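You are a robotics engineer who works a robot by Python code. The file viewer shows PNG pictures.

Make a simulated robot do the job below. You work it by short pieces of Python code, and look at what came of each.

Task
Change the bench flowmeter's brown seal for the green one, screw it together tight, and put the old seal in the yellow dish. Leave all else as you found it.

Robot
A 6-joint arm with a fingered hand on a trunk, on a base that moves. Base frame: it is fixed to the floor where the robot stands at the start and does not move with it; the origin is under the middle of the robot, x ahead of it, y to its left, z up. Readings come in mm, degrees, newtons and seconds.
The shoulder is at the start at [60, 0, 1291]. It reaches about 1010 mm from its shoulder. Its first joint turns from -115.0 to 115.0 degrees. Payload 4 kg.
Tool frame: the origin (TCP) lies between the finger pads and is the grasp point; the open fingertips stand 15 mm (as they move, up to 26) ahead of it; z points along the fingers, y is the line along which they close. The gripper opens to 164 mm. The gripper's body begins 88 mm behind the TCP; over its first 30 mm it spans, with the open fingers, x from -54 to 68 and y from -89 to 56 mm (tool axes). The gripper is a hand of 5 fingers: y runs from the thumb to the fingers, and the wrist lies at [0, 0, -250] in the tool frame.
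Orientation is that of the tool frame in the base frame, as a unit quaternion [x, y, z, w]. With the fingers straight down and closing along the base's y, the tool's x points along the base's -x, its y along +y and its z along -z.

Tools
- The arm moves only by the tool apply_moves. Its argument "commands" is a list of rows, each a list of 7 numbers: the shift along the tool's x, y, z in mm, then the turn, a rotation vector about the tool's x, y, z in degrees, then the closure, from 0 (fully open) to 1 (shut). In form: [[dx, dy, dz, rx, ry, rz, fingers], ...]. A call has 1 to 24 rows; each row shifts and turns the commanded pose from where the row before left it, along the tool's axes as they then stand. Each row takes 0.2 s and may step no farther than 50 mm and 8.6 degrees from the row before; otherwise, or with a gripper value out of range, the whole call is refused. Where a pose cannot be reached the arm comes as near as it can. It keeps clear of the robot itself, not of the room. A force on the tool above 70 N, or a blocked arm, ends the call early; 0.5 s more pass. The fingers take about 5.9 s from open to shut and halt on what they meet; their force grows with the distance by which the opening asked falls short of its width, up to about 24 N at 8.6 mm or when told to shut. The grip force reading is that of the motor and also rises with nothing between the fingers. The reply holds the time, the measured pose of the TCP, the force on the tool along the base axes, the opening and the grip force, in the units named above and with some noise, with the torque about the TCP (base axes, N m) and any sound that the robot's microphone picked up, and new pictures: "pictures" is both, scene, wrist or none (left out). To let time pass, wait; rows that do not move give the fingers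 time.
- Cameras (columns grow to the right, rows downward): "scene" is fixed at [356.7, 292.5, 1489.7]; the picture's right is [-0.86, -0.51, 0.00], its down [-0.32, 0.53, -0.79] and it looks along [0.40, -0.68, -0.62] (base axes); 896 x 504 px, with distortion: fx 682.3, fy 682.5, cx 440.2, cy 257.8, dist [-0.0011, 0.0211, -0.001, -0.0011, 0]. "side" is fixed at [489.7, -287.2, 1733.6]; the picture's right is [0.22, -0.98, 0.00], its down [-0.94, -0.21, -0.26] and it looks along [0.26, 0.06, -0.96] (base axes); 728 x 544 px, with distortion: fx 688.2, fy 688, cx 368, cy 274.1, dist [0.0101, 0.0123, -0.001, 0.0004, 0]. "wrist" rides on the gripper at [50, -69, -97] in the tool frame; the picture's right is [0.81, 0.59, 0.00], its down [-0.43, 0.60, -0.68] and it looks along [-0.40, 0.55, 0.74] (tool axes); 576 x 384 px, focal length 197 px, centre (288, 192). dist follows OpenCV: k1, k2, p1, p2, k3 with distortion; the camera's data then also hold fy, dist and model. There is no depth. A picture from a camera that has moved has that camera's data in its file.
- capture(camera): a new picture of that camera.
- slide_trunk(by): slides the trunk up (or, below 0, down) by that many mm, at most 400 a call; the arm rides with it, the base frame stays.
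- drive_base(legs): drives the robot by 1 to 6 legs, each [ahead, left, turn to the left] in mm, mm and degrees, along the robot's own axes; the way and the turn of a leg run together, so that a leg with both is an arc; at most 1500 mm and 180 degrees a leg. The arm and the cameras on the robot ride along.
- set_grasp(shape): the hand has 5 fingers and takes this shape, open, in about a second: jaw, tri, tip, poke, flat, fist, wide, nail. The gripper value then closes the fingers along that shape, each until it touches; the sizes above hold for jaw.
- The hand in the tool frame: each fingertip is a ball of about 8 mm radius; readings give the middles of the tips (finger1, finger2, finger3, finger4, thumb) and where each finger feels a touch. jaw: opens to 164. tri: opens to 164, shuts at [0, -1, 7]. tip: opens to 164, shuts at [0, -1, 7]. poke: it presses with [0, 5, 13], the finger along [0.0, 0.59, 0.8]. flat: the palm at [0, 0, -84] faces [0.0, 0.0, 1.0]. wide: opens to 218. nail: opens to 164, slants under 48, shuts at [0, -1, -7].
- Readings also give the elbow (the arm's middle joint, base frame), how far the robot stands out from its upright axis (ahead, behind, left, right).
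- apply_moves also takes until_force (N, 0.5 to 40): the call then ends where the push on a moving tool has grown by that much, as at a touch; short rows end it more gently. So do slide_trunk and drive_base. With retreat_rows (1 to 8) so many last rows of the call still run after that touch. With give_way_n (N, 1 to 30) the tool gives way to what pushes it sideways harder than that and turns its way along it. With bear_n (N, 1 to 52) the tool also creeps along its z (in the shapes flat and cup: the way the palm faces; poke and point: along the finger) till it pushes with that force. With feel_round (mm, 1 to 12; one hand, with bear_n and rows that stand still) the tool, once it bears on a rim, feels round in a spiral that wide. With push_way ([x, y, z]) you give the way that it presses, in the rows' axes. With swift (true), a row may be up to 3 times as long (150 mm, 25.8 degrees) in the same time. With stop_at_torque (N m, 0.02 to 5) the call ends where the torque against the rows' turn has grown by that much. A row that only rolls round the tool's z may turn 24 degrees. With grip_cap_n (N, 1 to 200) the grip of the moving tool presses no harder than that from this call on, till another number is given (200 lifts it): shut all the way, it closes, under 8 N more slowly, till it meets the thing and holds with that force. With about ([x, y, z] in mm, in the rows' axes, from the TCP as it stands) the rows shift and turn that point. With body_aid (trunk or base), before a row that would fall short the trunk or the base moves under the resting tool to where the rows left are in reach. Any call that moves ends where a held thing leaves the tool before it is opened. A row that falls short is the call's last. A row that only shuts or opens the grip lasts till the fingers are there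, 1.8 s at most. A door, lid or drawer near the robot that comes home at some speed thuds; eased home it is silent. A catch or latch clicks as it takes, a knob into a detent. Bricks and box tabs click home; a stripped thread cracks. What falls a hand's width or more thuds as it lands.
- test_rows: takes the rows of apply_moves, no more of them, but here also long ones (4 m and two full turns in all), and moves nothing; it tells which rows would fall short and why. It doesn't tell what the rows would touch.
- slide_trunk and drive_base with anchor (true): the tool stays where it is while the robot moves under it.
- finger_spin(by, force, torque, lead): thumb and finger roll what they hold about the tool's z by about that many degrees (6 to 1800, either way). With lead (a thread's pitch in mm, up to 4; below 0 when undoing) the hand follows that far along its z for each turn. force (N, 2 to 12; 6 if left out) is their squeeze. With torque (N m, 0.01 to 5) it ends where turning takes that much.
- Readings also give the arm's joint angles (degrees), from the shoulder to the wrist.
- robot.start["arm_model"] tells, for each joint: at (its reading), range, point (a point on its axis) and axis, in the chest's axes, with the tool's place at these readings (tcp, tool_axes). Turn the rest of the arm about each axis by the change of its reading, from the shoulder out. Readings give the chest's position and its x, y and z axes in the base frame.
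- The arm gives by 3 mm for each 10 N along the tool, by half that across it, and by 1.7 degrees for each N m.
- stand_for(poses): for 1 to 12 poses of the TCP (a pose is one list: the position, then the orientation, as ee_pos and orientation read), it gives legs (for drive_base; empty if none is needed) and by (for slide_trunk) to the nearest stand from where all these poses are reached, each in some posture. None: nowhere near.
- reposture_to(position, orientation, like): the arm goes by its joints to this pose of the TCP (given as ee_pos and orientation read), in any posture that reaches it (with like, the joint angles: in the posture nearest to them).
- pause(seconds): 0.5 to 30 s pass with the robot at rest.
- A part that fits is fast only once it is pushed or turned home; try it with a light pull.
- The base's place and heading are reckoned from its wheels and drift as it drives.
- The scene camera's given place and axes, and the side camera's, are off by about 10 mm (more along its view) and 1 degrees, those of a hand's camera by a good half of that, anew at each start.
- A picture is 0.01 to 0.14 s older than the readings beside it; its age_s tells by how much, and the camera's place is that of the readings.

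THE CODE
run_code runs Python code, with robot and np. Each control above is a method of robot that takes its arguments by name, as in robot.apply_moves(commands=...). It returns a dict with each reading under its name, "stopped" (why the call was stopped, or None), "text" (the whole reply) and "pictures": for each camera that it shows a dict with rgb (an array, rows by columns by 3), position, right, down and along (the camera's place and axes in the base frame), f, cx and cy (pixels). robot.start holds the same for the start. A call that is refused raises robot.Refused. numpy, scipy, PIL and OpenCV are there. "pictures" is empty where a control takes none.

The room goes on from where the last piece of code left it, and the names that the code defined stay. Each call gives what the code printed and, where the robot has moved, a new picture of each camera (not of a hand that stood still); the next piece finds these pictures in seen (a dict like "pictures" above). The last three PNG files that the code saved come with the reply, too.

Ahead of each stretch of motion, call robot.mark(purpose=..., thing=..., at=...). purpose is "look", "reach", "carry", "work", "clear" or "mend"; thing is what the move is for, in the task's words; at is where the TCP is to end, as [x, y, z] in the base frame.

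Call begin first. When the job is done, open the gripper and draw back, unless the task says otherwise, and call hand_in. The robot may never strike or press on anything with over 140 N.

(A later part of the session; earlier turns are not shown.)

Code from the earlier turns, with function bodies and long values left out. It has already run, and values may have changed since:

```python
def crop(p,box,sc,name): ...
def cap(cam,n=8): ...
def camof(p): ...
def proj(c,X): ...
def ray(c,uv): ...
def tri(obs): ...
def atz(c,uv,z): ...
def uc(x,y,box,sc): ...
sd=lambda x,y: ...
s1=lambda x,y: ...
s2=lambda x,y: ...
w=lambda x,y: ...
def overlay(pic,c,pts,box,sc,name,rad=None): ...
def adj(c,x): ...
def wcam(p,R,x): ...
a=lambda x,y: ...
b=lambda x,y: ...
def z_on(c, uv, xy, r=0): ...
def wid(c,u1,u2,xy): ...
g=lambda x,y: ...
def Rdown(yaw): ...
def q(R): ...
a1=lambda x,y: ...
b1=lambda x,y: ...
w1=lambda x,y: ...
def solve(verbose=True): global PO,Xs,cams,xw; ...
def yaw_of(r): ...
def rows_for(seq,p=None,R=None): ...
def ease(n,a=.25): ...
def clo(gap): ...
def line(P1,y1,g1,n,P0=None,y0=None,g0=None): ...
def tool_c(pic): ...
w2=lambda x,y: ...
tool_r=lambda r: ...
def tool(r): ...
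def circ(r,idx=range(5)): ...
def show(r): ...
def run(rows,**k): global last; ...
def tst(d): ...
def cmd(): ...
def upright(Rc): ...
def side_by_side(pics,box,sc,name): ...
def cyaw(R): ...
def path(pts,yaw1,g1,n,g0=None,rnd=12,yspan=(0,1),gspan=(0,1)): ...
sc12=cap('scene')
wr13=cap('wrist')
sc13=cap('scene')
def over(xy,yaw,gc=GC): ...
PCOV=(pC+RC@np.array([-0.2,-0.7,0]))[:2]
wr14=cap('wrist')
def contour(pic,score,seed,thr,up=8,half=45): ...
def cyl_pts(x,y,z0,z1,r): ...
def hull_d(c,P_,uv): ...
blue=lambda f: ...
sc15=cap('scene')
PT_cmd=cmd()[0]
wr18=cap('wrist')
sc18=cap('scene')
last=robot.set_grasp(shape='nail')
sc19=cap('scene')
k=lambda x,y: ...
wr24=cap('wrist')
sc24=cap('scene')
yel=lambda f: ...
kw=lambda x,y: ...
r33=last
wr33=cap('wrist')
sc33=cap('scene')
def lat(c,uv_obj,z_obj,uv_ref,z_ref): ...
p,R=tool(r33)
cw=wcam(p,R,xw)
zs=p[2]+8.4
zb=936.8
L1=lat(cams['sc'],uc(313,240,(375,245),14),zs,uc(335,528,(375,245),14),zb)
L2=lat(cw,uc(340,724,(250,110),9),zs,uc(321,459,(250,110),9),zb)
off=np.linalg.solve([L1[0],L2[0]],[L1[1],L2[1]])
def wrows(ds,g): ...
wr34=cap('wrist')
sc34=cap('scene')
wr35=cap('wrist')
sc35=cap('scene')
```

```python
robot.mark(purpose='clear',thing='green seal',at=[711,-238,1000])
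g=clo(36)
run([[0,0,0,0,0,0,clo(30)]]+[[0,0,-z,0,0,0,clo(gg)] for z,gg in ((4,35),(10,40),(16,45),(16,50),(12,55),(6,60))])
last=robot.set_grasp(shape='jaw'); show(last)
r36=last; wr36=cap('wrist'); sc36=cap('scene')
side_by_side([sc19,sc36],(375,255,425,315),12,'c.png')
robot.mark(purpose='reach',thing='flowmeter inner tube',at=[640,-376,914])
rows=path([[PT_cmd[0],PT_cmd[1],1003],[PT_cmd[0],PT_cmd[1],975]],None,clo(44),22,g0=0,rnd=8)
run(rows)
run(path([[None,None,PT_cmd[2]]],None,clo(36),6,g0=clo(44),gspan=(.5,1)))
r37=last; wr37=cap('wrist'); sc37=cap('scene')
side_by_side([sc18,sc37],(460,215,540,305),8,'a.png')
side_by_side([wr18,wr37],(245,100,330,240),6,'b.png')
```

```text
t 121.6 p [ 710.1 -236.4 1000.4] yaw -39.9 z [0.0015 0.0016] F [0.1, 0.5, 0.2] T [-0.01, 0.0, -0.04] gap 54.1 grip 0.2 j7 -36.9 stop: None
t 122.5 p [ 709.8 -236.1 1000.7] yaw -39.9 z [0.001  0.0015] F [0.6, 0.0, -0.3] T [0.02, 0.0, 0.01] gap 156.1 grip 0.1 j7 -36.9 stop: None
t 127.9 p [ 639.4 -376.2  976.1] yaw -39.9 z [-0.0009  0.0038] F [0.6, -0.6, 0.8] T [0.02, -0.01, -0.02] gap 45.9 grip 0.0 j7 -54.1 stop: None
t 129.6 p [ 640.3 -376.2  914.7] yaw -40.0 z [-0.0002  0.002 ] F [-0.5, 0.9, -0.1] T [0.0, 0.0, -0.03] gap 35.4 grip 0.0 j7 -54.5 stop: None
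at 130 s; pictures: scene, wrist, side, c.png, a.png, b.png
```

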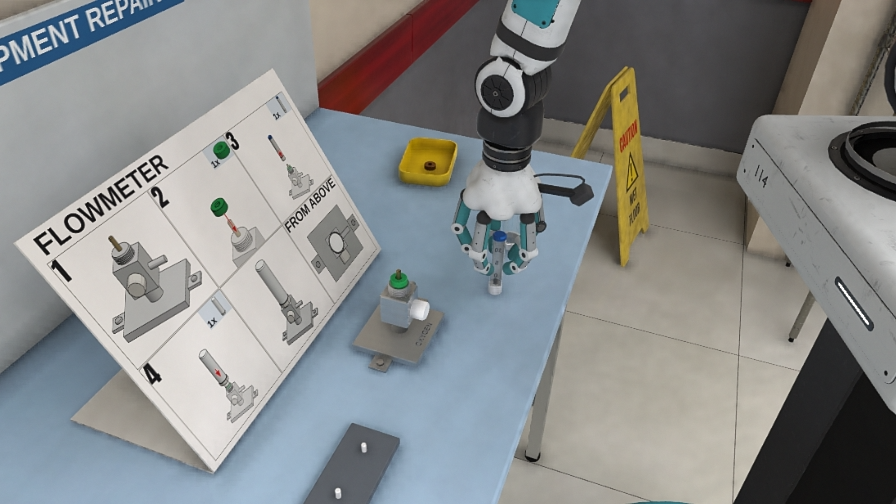

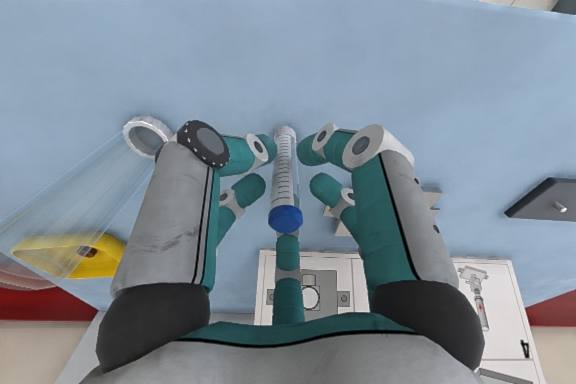

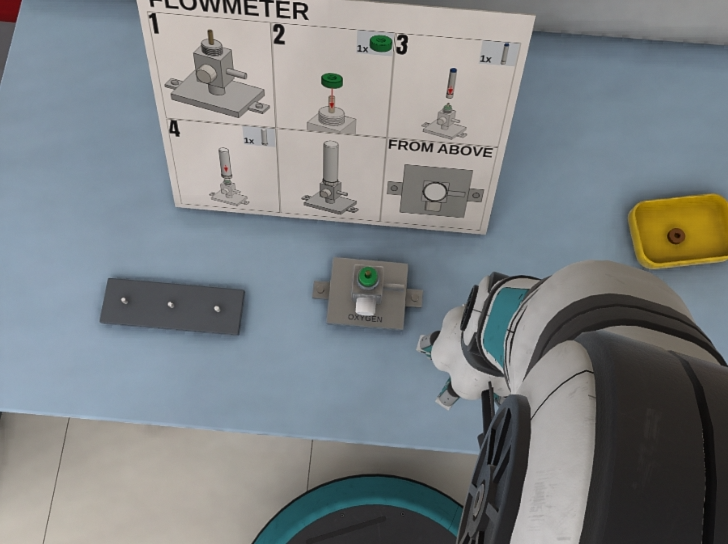

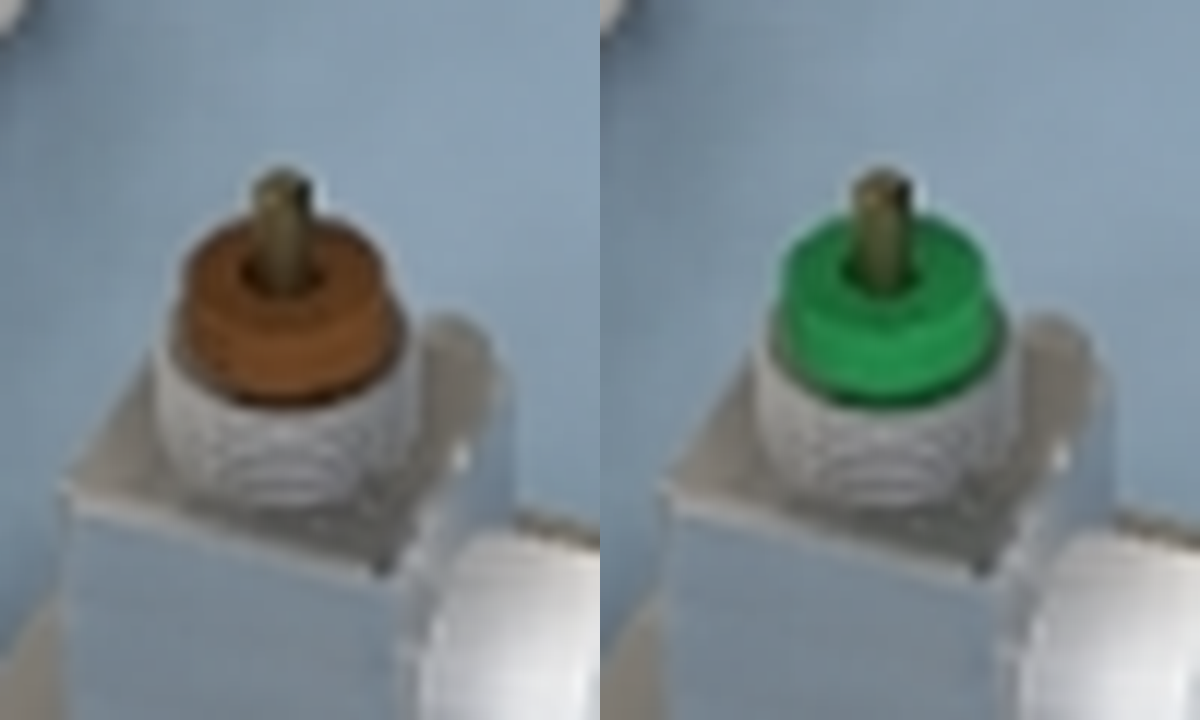

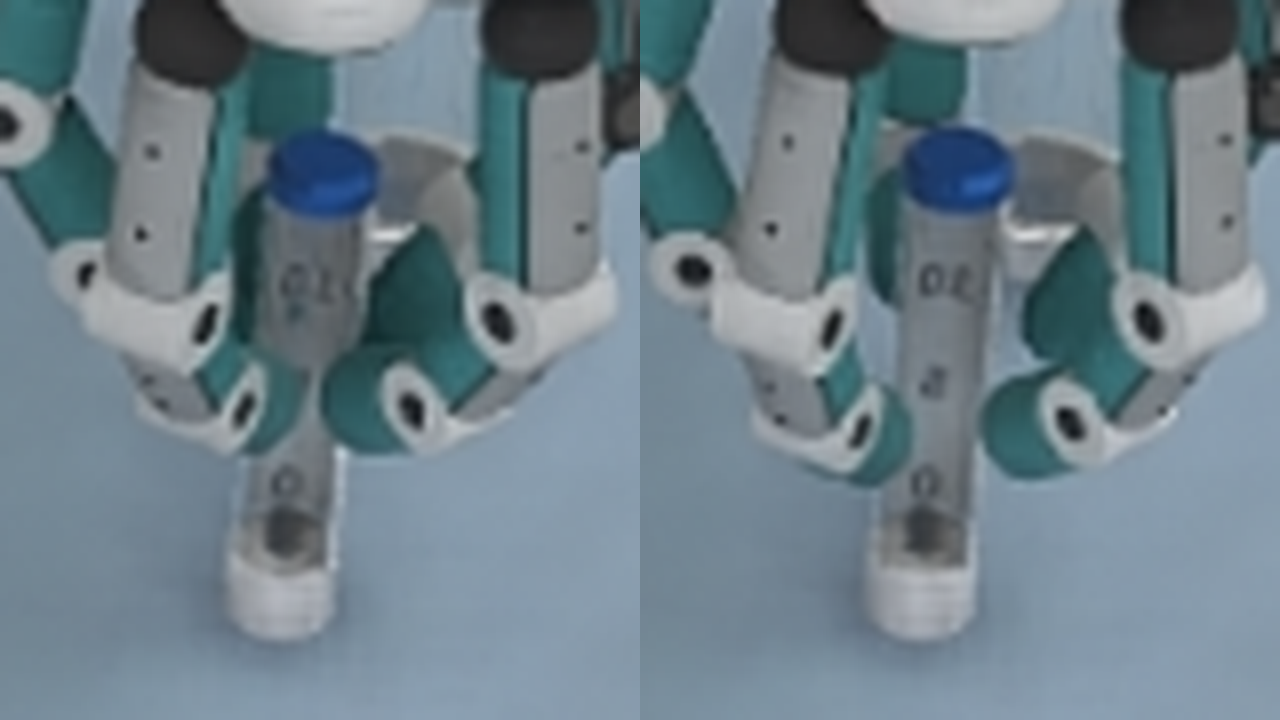

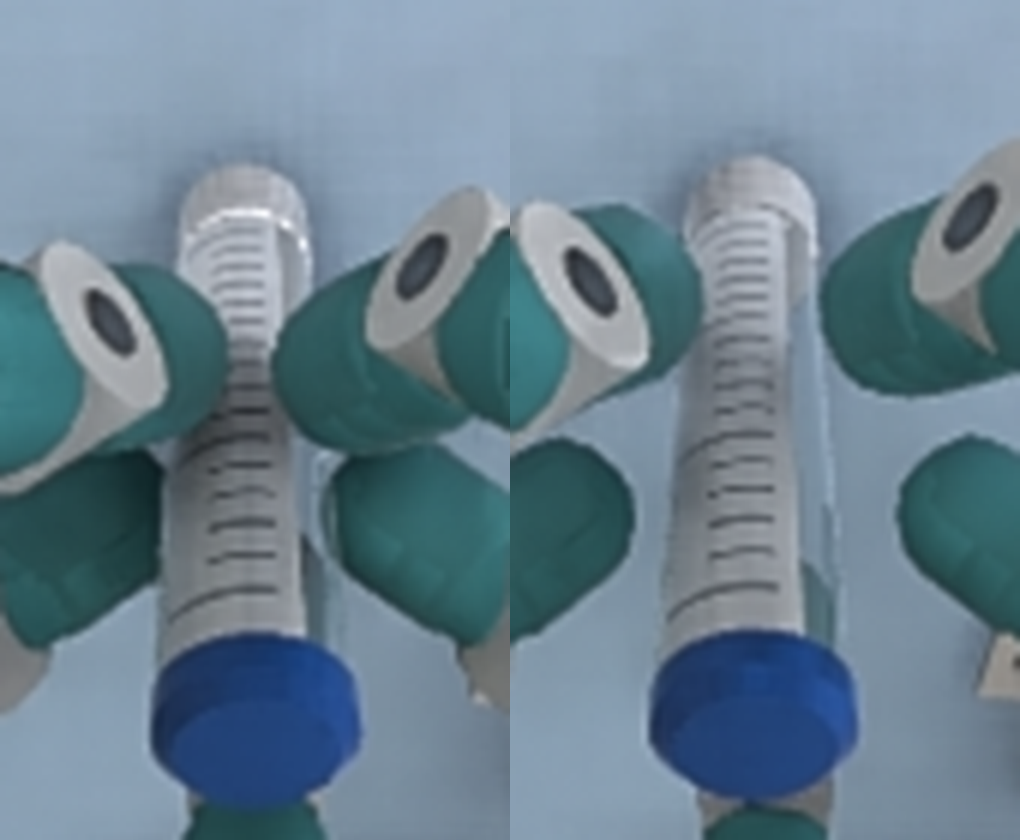

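```python
run(wrows([[0,-.7,0]],clo(30))+[[0,0,0,0,0,0,1.]],grip_cap_n=14); circ(last)
assert all(t_ is not None for t_ in last['touch'])
robot.mark(purpose='carry',thing='flowmeter inner tube',at=[711,-237,1010])
rows=path([[None,None,965],[685,-290,1040],[711.4,-236.7,1040],[711.4,-236.7,1025]],None,1.,14,rnd=10)
run(rows)
r38=last; wr38=cap('wrist'); sc38=cap('scene')
side_by_side([sc12,sc38],(375,190,425,305),9,'a.png')
side_by_side([wr14,wr38],(245,90,330,240),7,'b.png')
```

```text
t 131.7 p [ 640.3 -376.3  914.2] yaw -40.0 z [-0.0005  0.0018] F [-0.2, -0.1, -0.5] T [0.02, 0.01, 0.02] gap 14.3 grip 13.3 j7 -54.5 stop: None
   touch [[6.9, -3.0, 5.8], [5.4, 7.0, 5.5], [-5.5, 7.6, 6.0], [-8.5, -1.7, 5.3], [-1.1, -8.3, 6.6]]
   circle tool [-1.09  0.56 13.58] res [ 0.13  0.01 -0.12  0.19 -0.2 ] tipz [6.3 6.  5.8 6.  5.6] world [ 641.49 -376.56  908.25]
t 134.9 p [ 710.1 -236.1 1024.5] yaw -40.0 z [-0.0012  0.0036] F [0.3, -0.7, -0.3] T [-0.03, 0.0, 0.0] gap 14.3 grip 14.5 j7 -36.7 stop: None
   touch [[6.5, -3.4, 5.4], [4.7, 7.1, 6.1], [-5.5, 8.8, 5.8], [-9.3, -2.2, 5.9], [-0.7, -7.4, 5.5]]
at 135 s; pictures: scene, wrist, side, a.png, b.png
```

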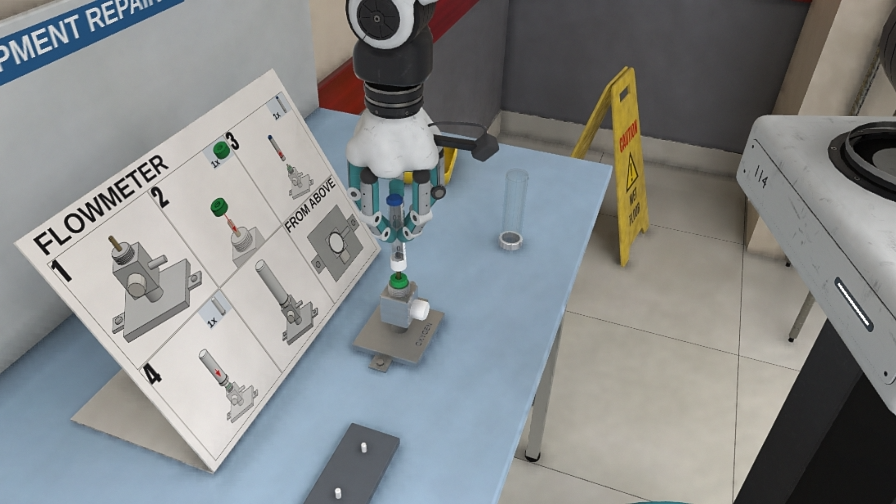

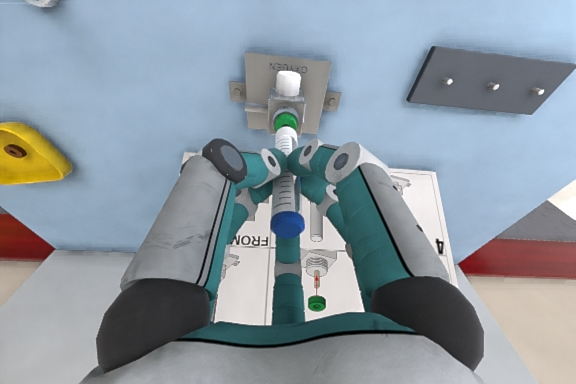

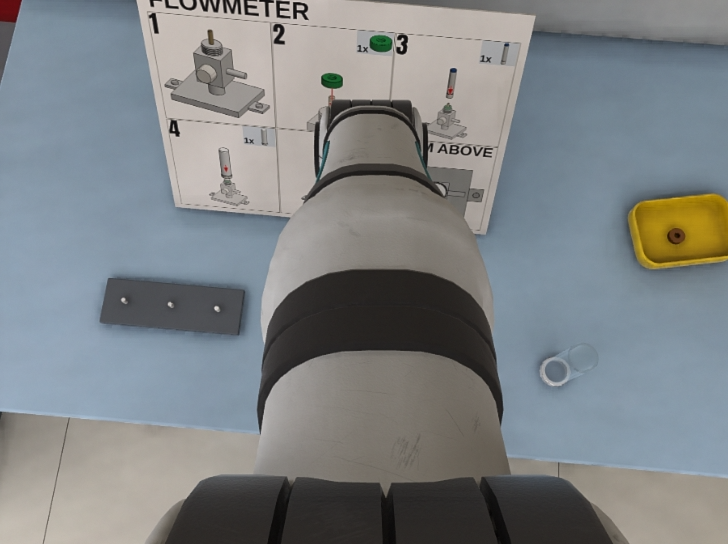

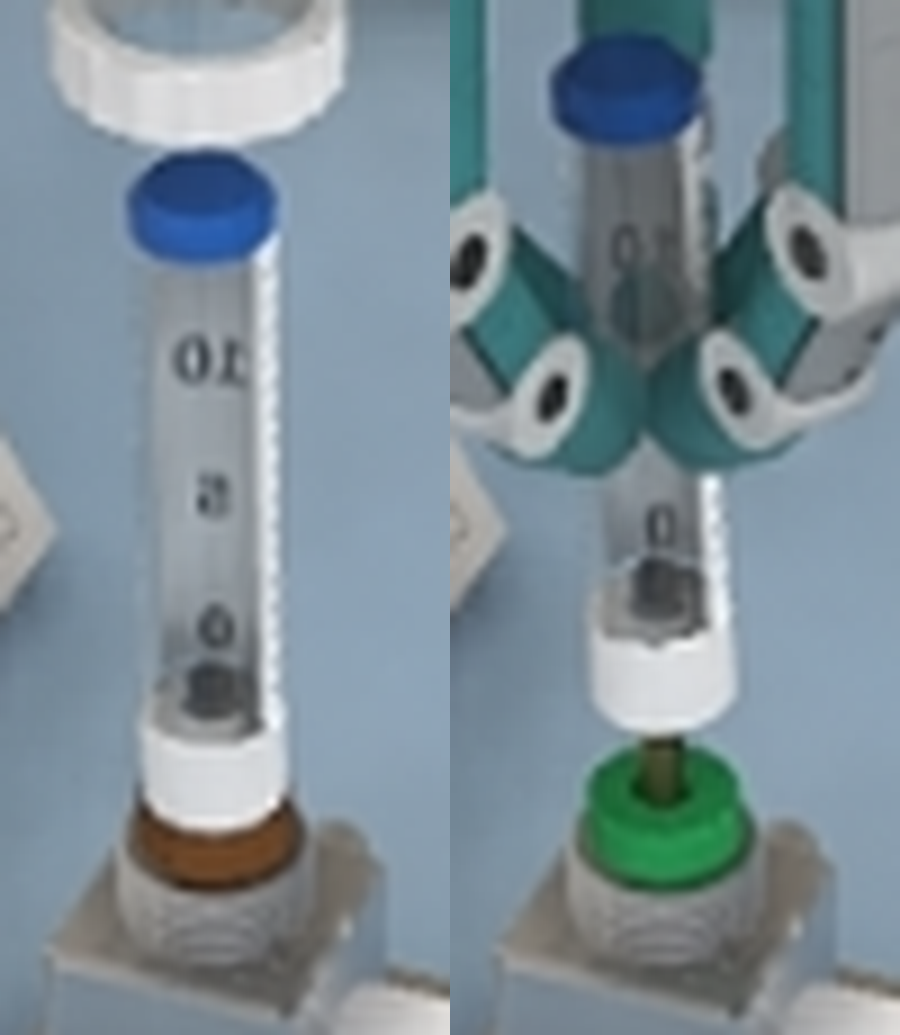

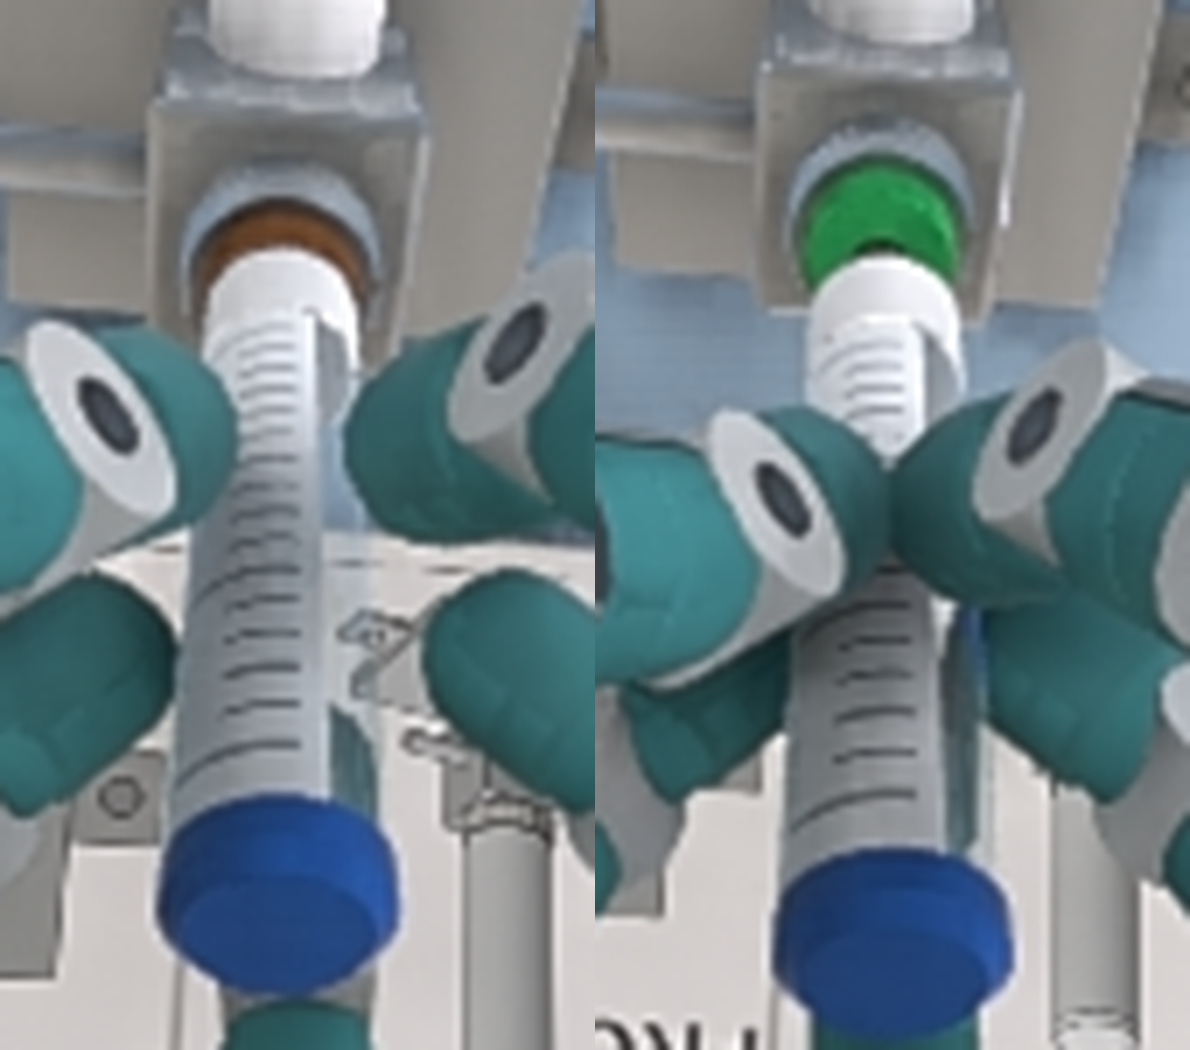

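```python
p,R=tool(r38); cw=wcam(p,R,xw); zf=p[2]-63.3
A=lambda x,y: uc(x,y,(375,190),9); B=lambda x,y: uc(x,y,(245,90),7)
ref_s=A(212,790); ref_w=B(286,240)
def off2(us,uw,z):
    L1=lat(cams['sc'],us,z,ref_s,945.7); L2=lat(cw,uw,z,ref_w,936.8)
    o=np.linalg.solve([L1[0],L2[0]],[L1[1],L2[1]]); print(o.round(2),'depth checks',round(L1[3],1),(o@L1[2]).round(1),'|',round(L2[3],1),(o@L2[2]).round(1)); return o
of=off2(A(215,685),B(289,328),zf); ot=off2(A(176,78),B(299,978),zf+97)
print(np.degrees((ot-of)/97))
print(proj(cw,[[*Xs['pin'][:2],936.8]]),ref_w)
```

```text
[-0.84 -0.01] depth checks 3.5 -0.4 | 0.9 -0.8
[2.55 0.72] depth checks 4.4 0.8 | 6.7 2.6
[2.00101919 0.43519011]
[[286.71731902 125.31153525]] [285.85714286 124.28571429]
at 135 s; pictures: none, as the robot has not moved
```

```python
pc,Rc=cmd(); rv=Rc.T@np.array([0.45,-2.0,0]); dd=Rc.T@np.array([0.5,-0.1,-2.5])
run([[*map(float,dd/2),*map(float,rv/2),1.]]*2,about=[0,0,63],until_force=2)
r39=last; wr39=cap('wrist'); sc39=cap('scene')
side_by_side([sc12,sc39],(375,190,425,305),9,'a.png')
side_by_side([wr38,wr39],(245,90,330,240),7,'b.png')
```

```text
t 135.8 p [ 710.1 -235.9 1023.8] yaw -39.9 z [0.0328 0.0053] F [0.8, 0.5, -0.9] T [-0.01, -0.01, 0.02] gap 14.3 grip 13.9 j7 -36.1 stop: None
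   touch [[7.1, -3.3, 5.7], [5.4, 6.1, 6.5], [-5.3, 8.7, 5.3], [-8.5, -1.4, 5.8], [-0.7, -8.2, 5.8]]
at 136 s; pictures: scene, wrist, side, a.png, b.png
```

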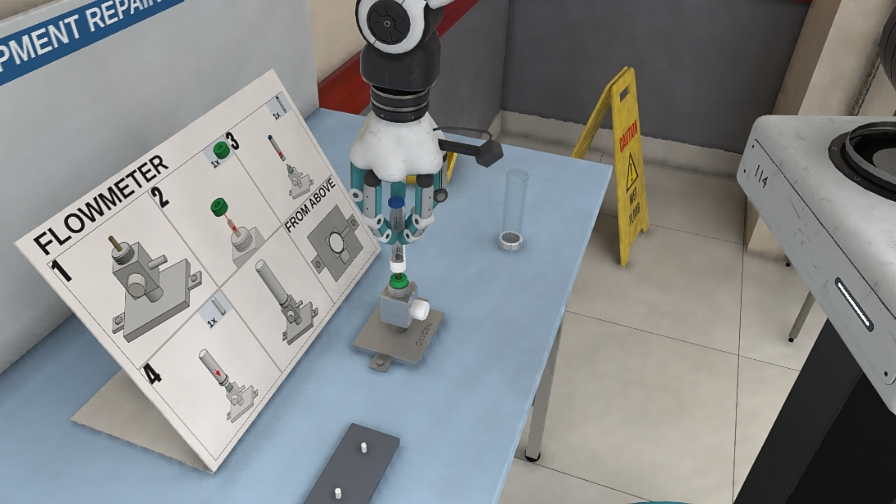

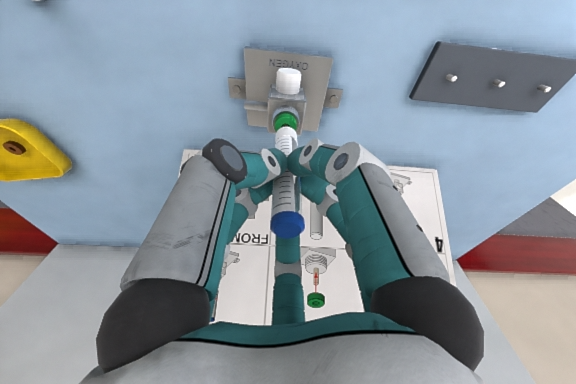

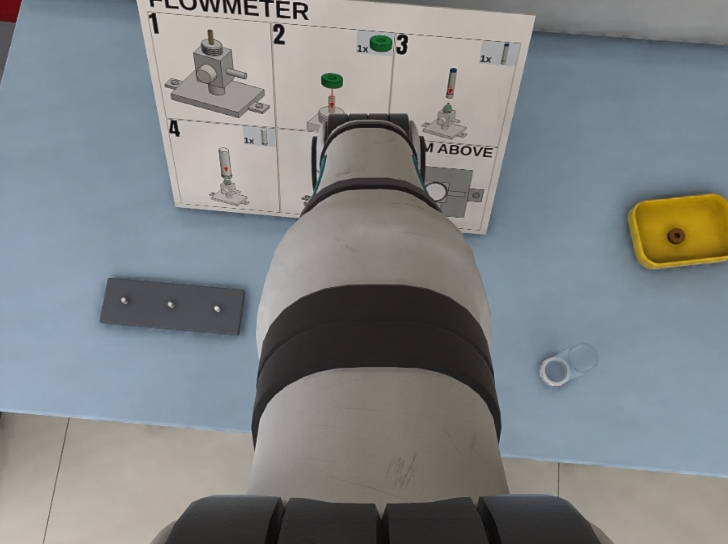

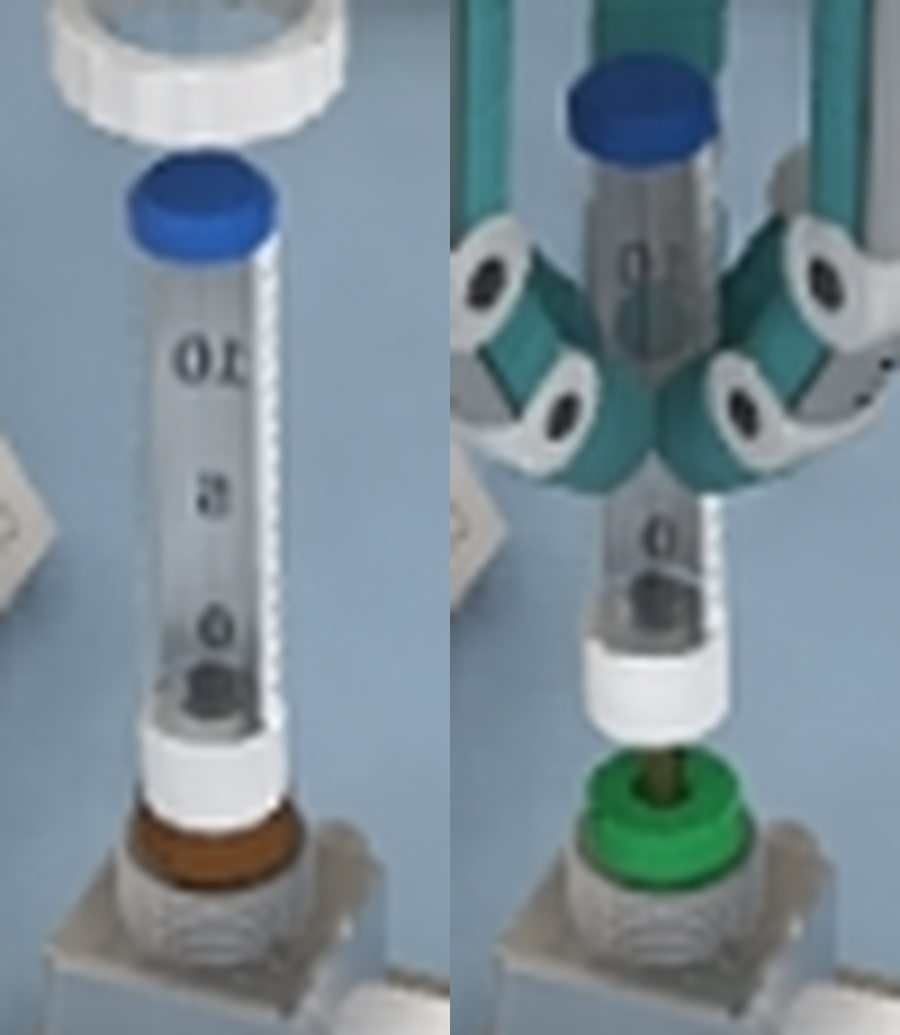

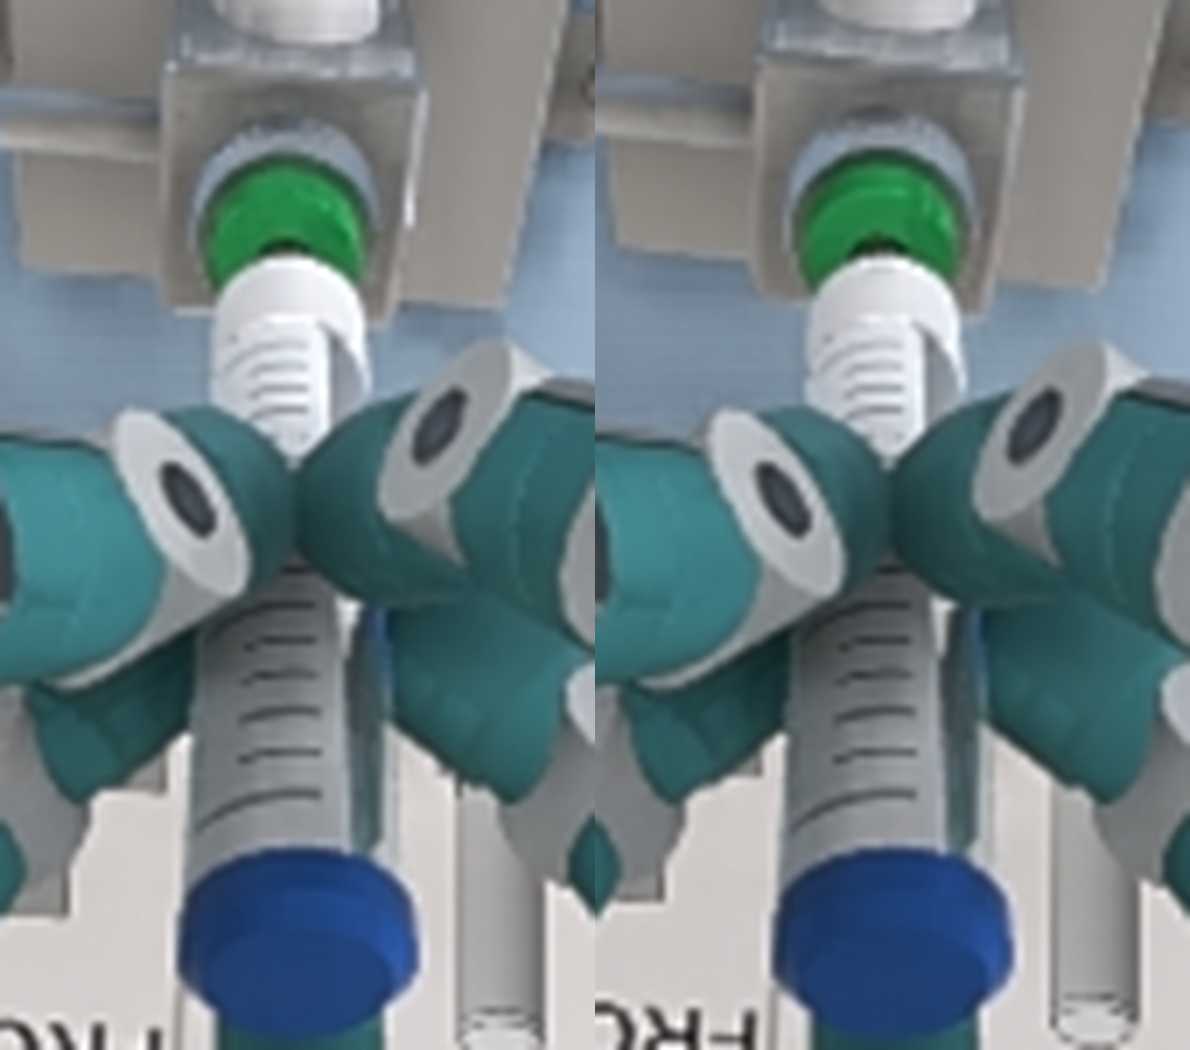

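```python
run(wrows([[-.3,-.1,-1.5]]+[[0,0,-1.5]]*2+[[0,0,-2]]*4+[[0,0,-1.5]]*4,1.),until_force=3); print(cmd()[0])
r40=last; wr40=cap('wrist'); sc40=cap('scene')
side_by_side([sc12,sc15,sc40],(375,190,425,305),9,'a.png')
side_by_side([wr14,wr40],(245,90,330,240),7,'b.png')
```

```text
t 138.5 p [ 709.4 -236.3 1007.9] yaw -39.9 z [0.0322 0.0062] F [-0.4, 0.2, 0.0] T [0.03, -0.05, 0.03] gap 14.3 grip 14.5 j7 -36.2 stop: stopped in row 11: the force on the tool changed by as much as was asked; the commanded pose now lies on the row's line, as far along as the tool got
   touch [[6.8, -3.6, 6.8], [5.0, 7.0, 5.6], [-6.1, 7.7, 5.8], [-8.7, -2.2, 5.7], [-0.9, -7.7, 6.3]]
   stopped in row 11 the force on the tool changed by as much as was asked; the commanded pose now lies on the row's line, as far along as the tool got
[ 709.77846594 -237.30001632 1007.97095331]
at 138 s; pictures: scene, wrist, side, a.png, b.png
```

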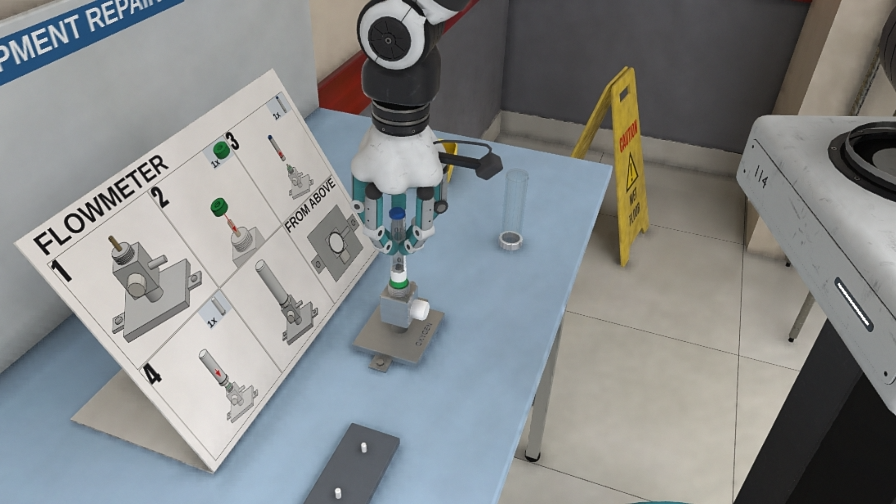

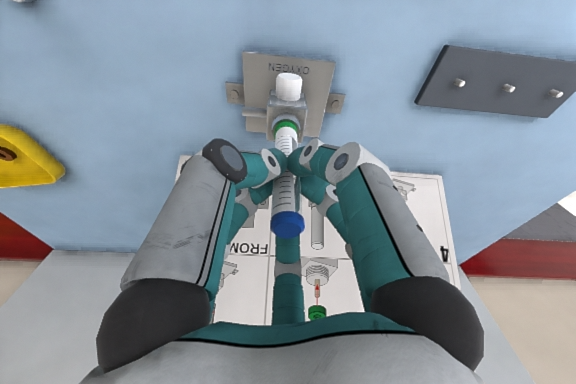

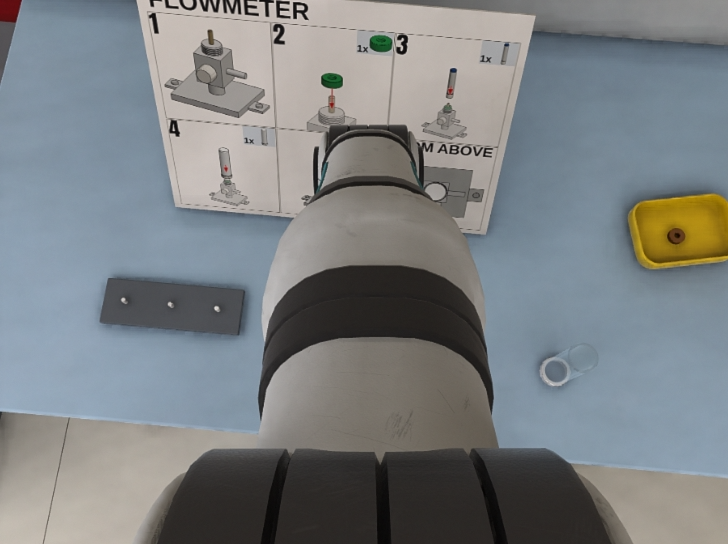

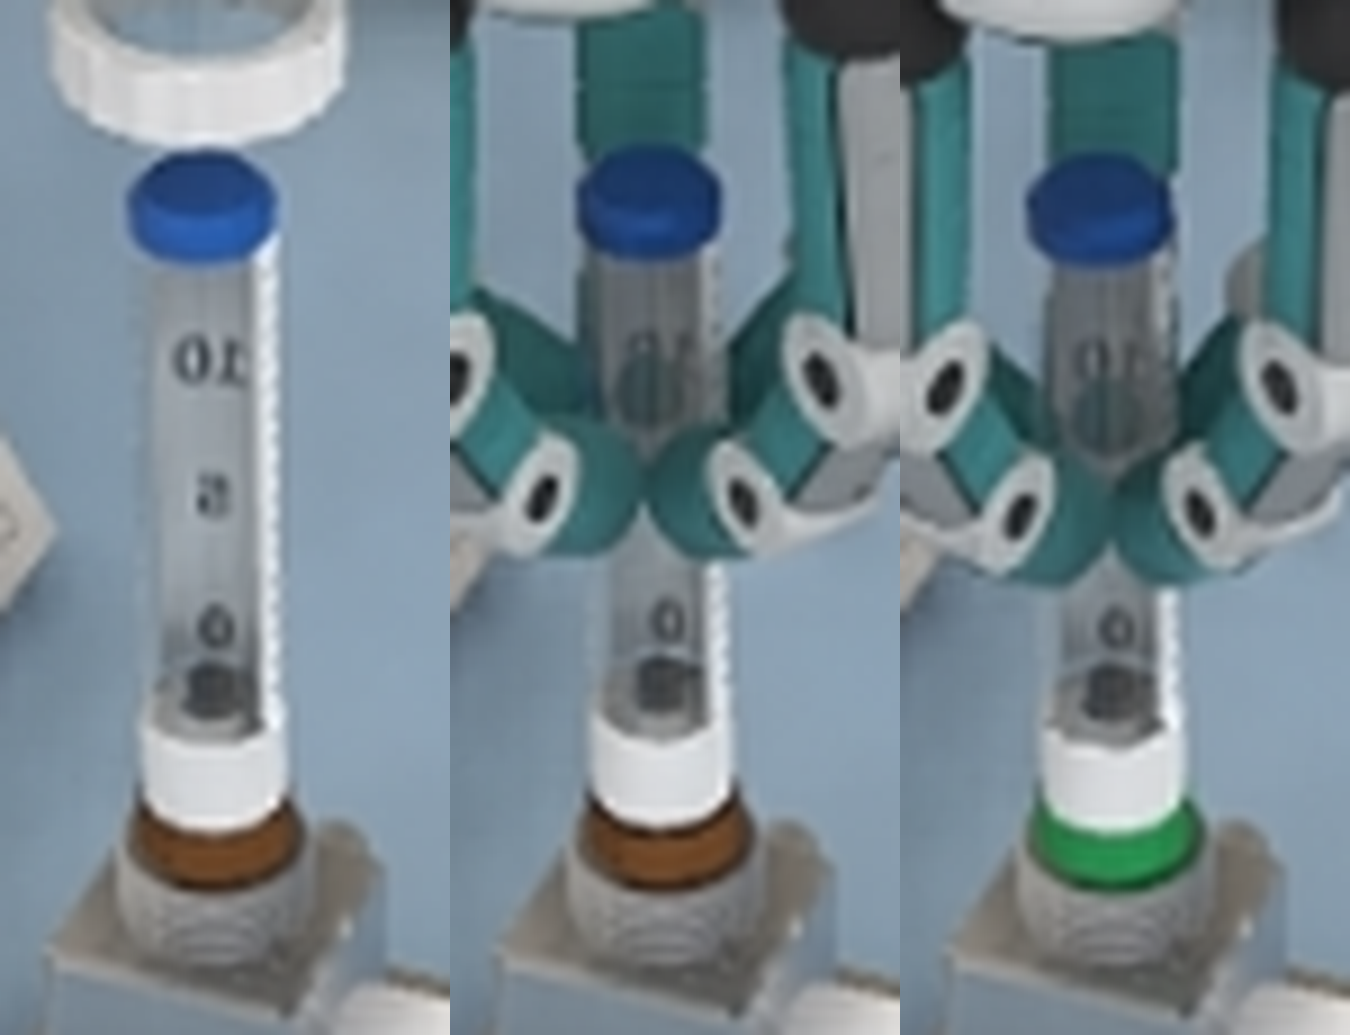

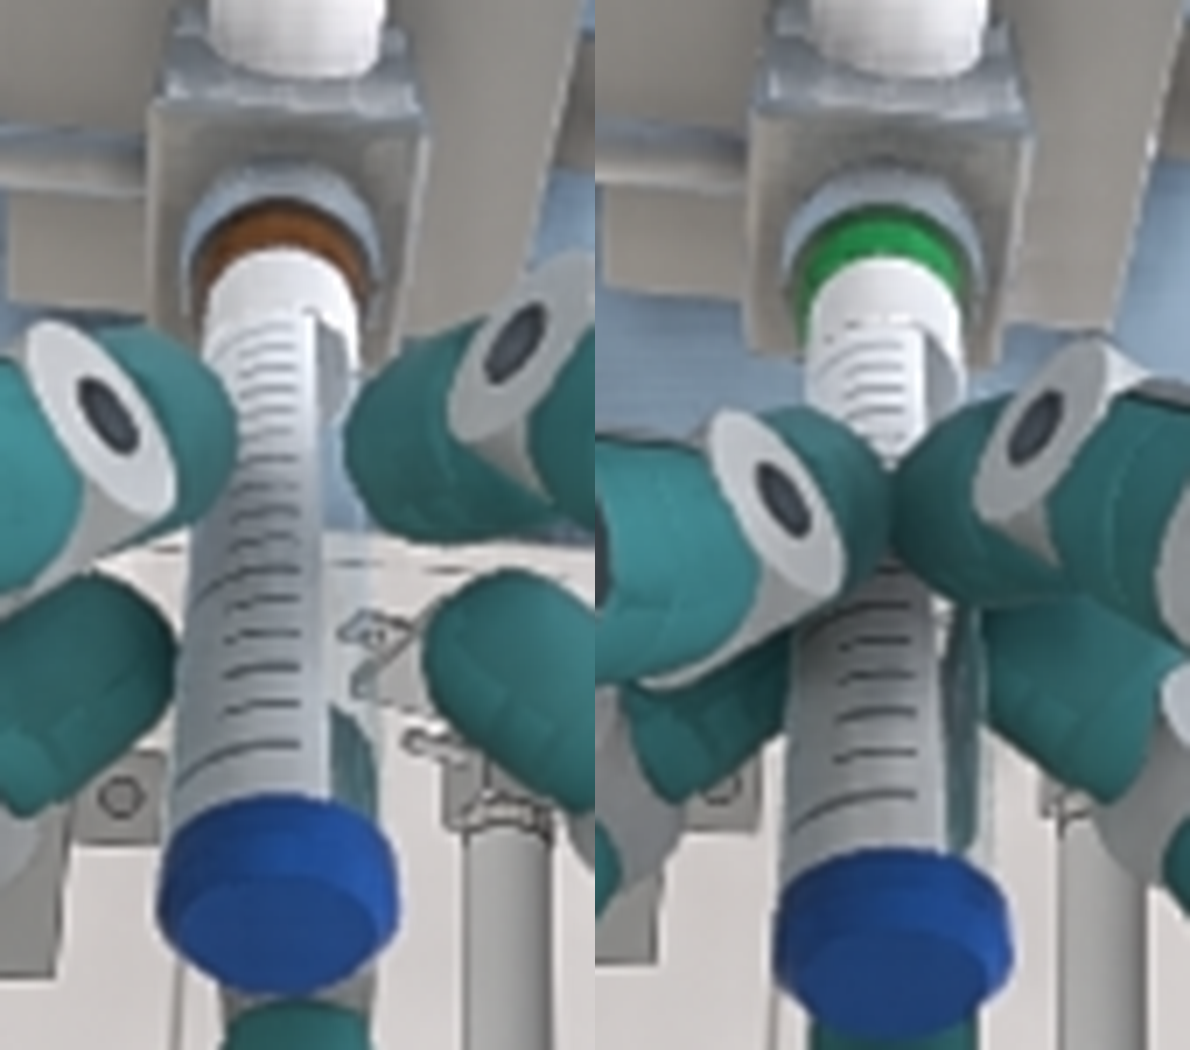

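```python
robot.mark(purpose='clear',thing='flowmeter inner tube',at=[710,-237,1085])
run([[0,0,0,0,0,0,clo(42)]])
robot.mark(purpose='reach',thing='flowmeter cover',at=[668,-492,940])
xy=over(PCOV,25,np.array([0,-.5,0]))
rows=path([[None,None,1088],[700,-300,1088],[*xy,1040],[*xy,940]],25,clo(52),21,g0=clo(46),gspan=(0,.1),rnd=10,yspan=(.2,.75))
run(rows)
r41=last; wr41=cap('wrist'); sc41=cap('scene'); sd41=cap('side')
side_by_side([sc12,sc41],(375,190,425,305),9,'a.png')
side_by_side([wr13,wr41],(235,90,340,245),7,'b.png')
side_by_side([sc13,sc41],(470,150,560,260),7,'c.png')
```

```text
t 140.0 p [ 708.5 -235.3 1007.6] yaw -40.0 z [0.0314 0.0056] F [-0.3, 0.6, 0.5] T [-0.01, -0.01, -0.02] gap 41.5 grip 0.0 j7 -36.2 stop: None
   mean force [-0.05, 0.09, 0.2]
t 144.5 p [ 666.8 -492.2  940.4] yaw 24.9 z [-0.0021 -0.0012] F [0.7, -0.1, -0.3] T [0.0, -0.02, 0.01] gap 51.2 grip 0.1 j7 -132.9 stop: None
at 145 s; pictures: scene, wrist, side, a.png, b.png, c.png
```

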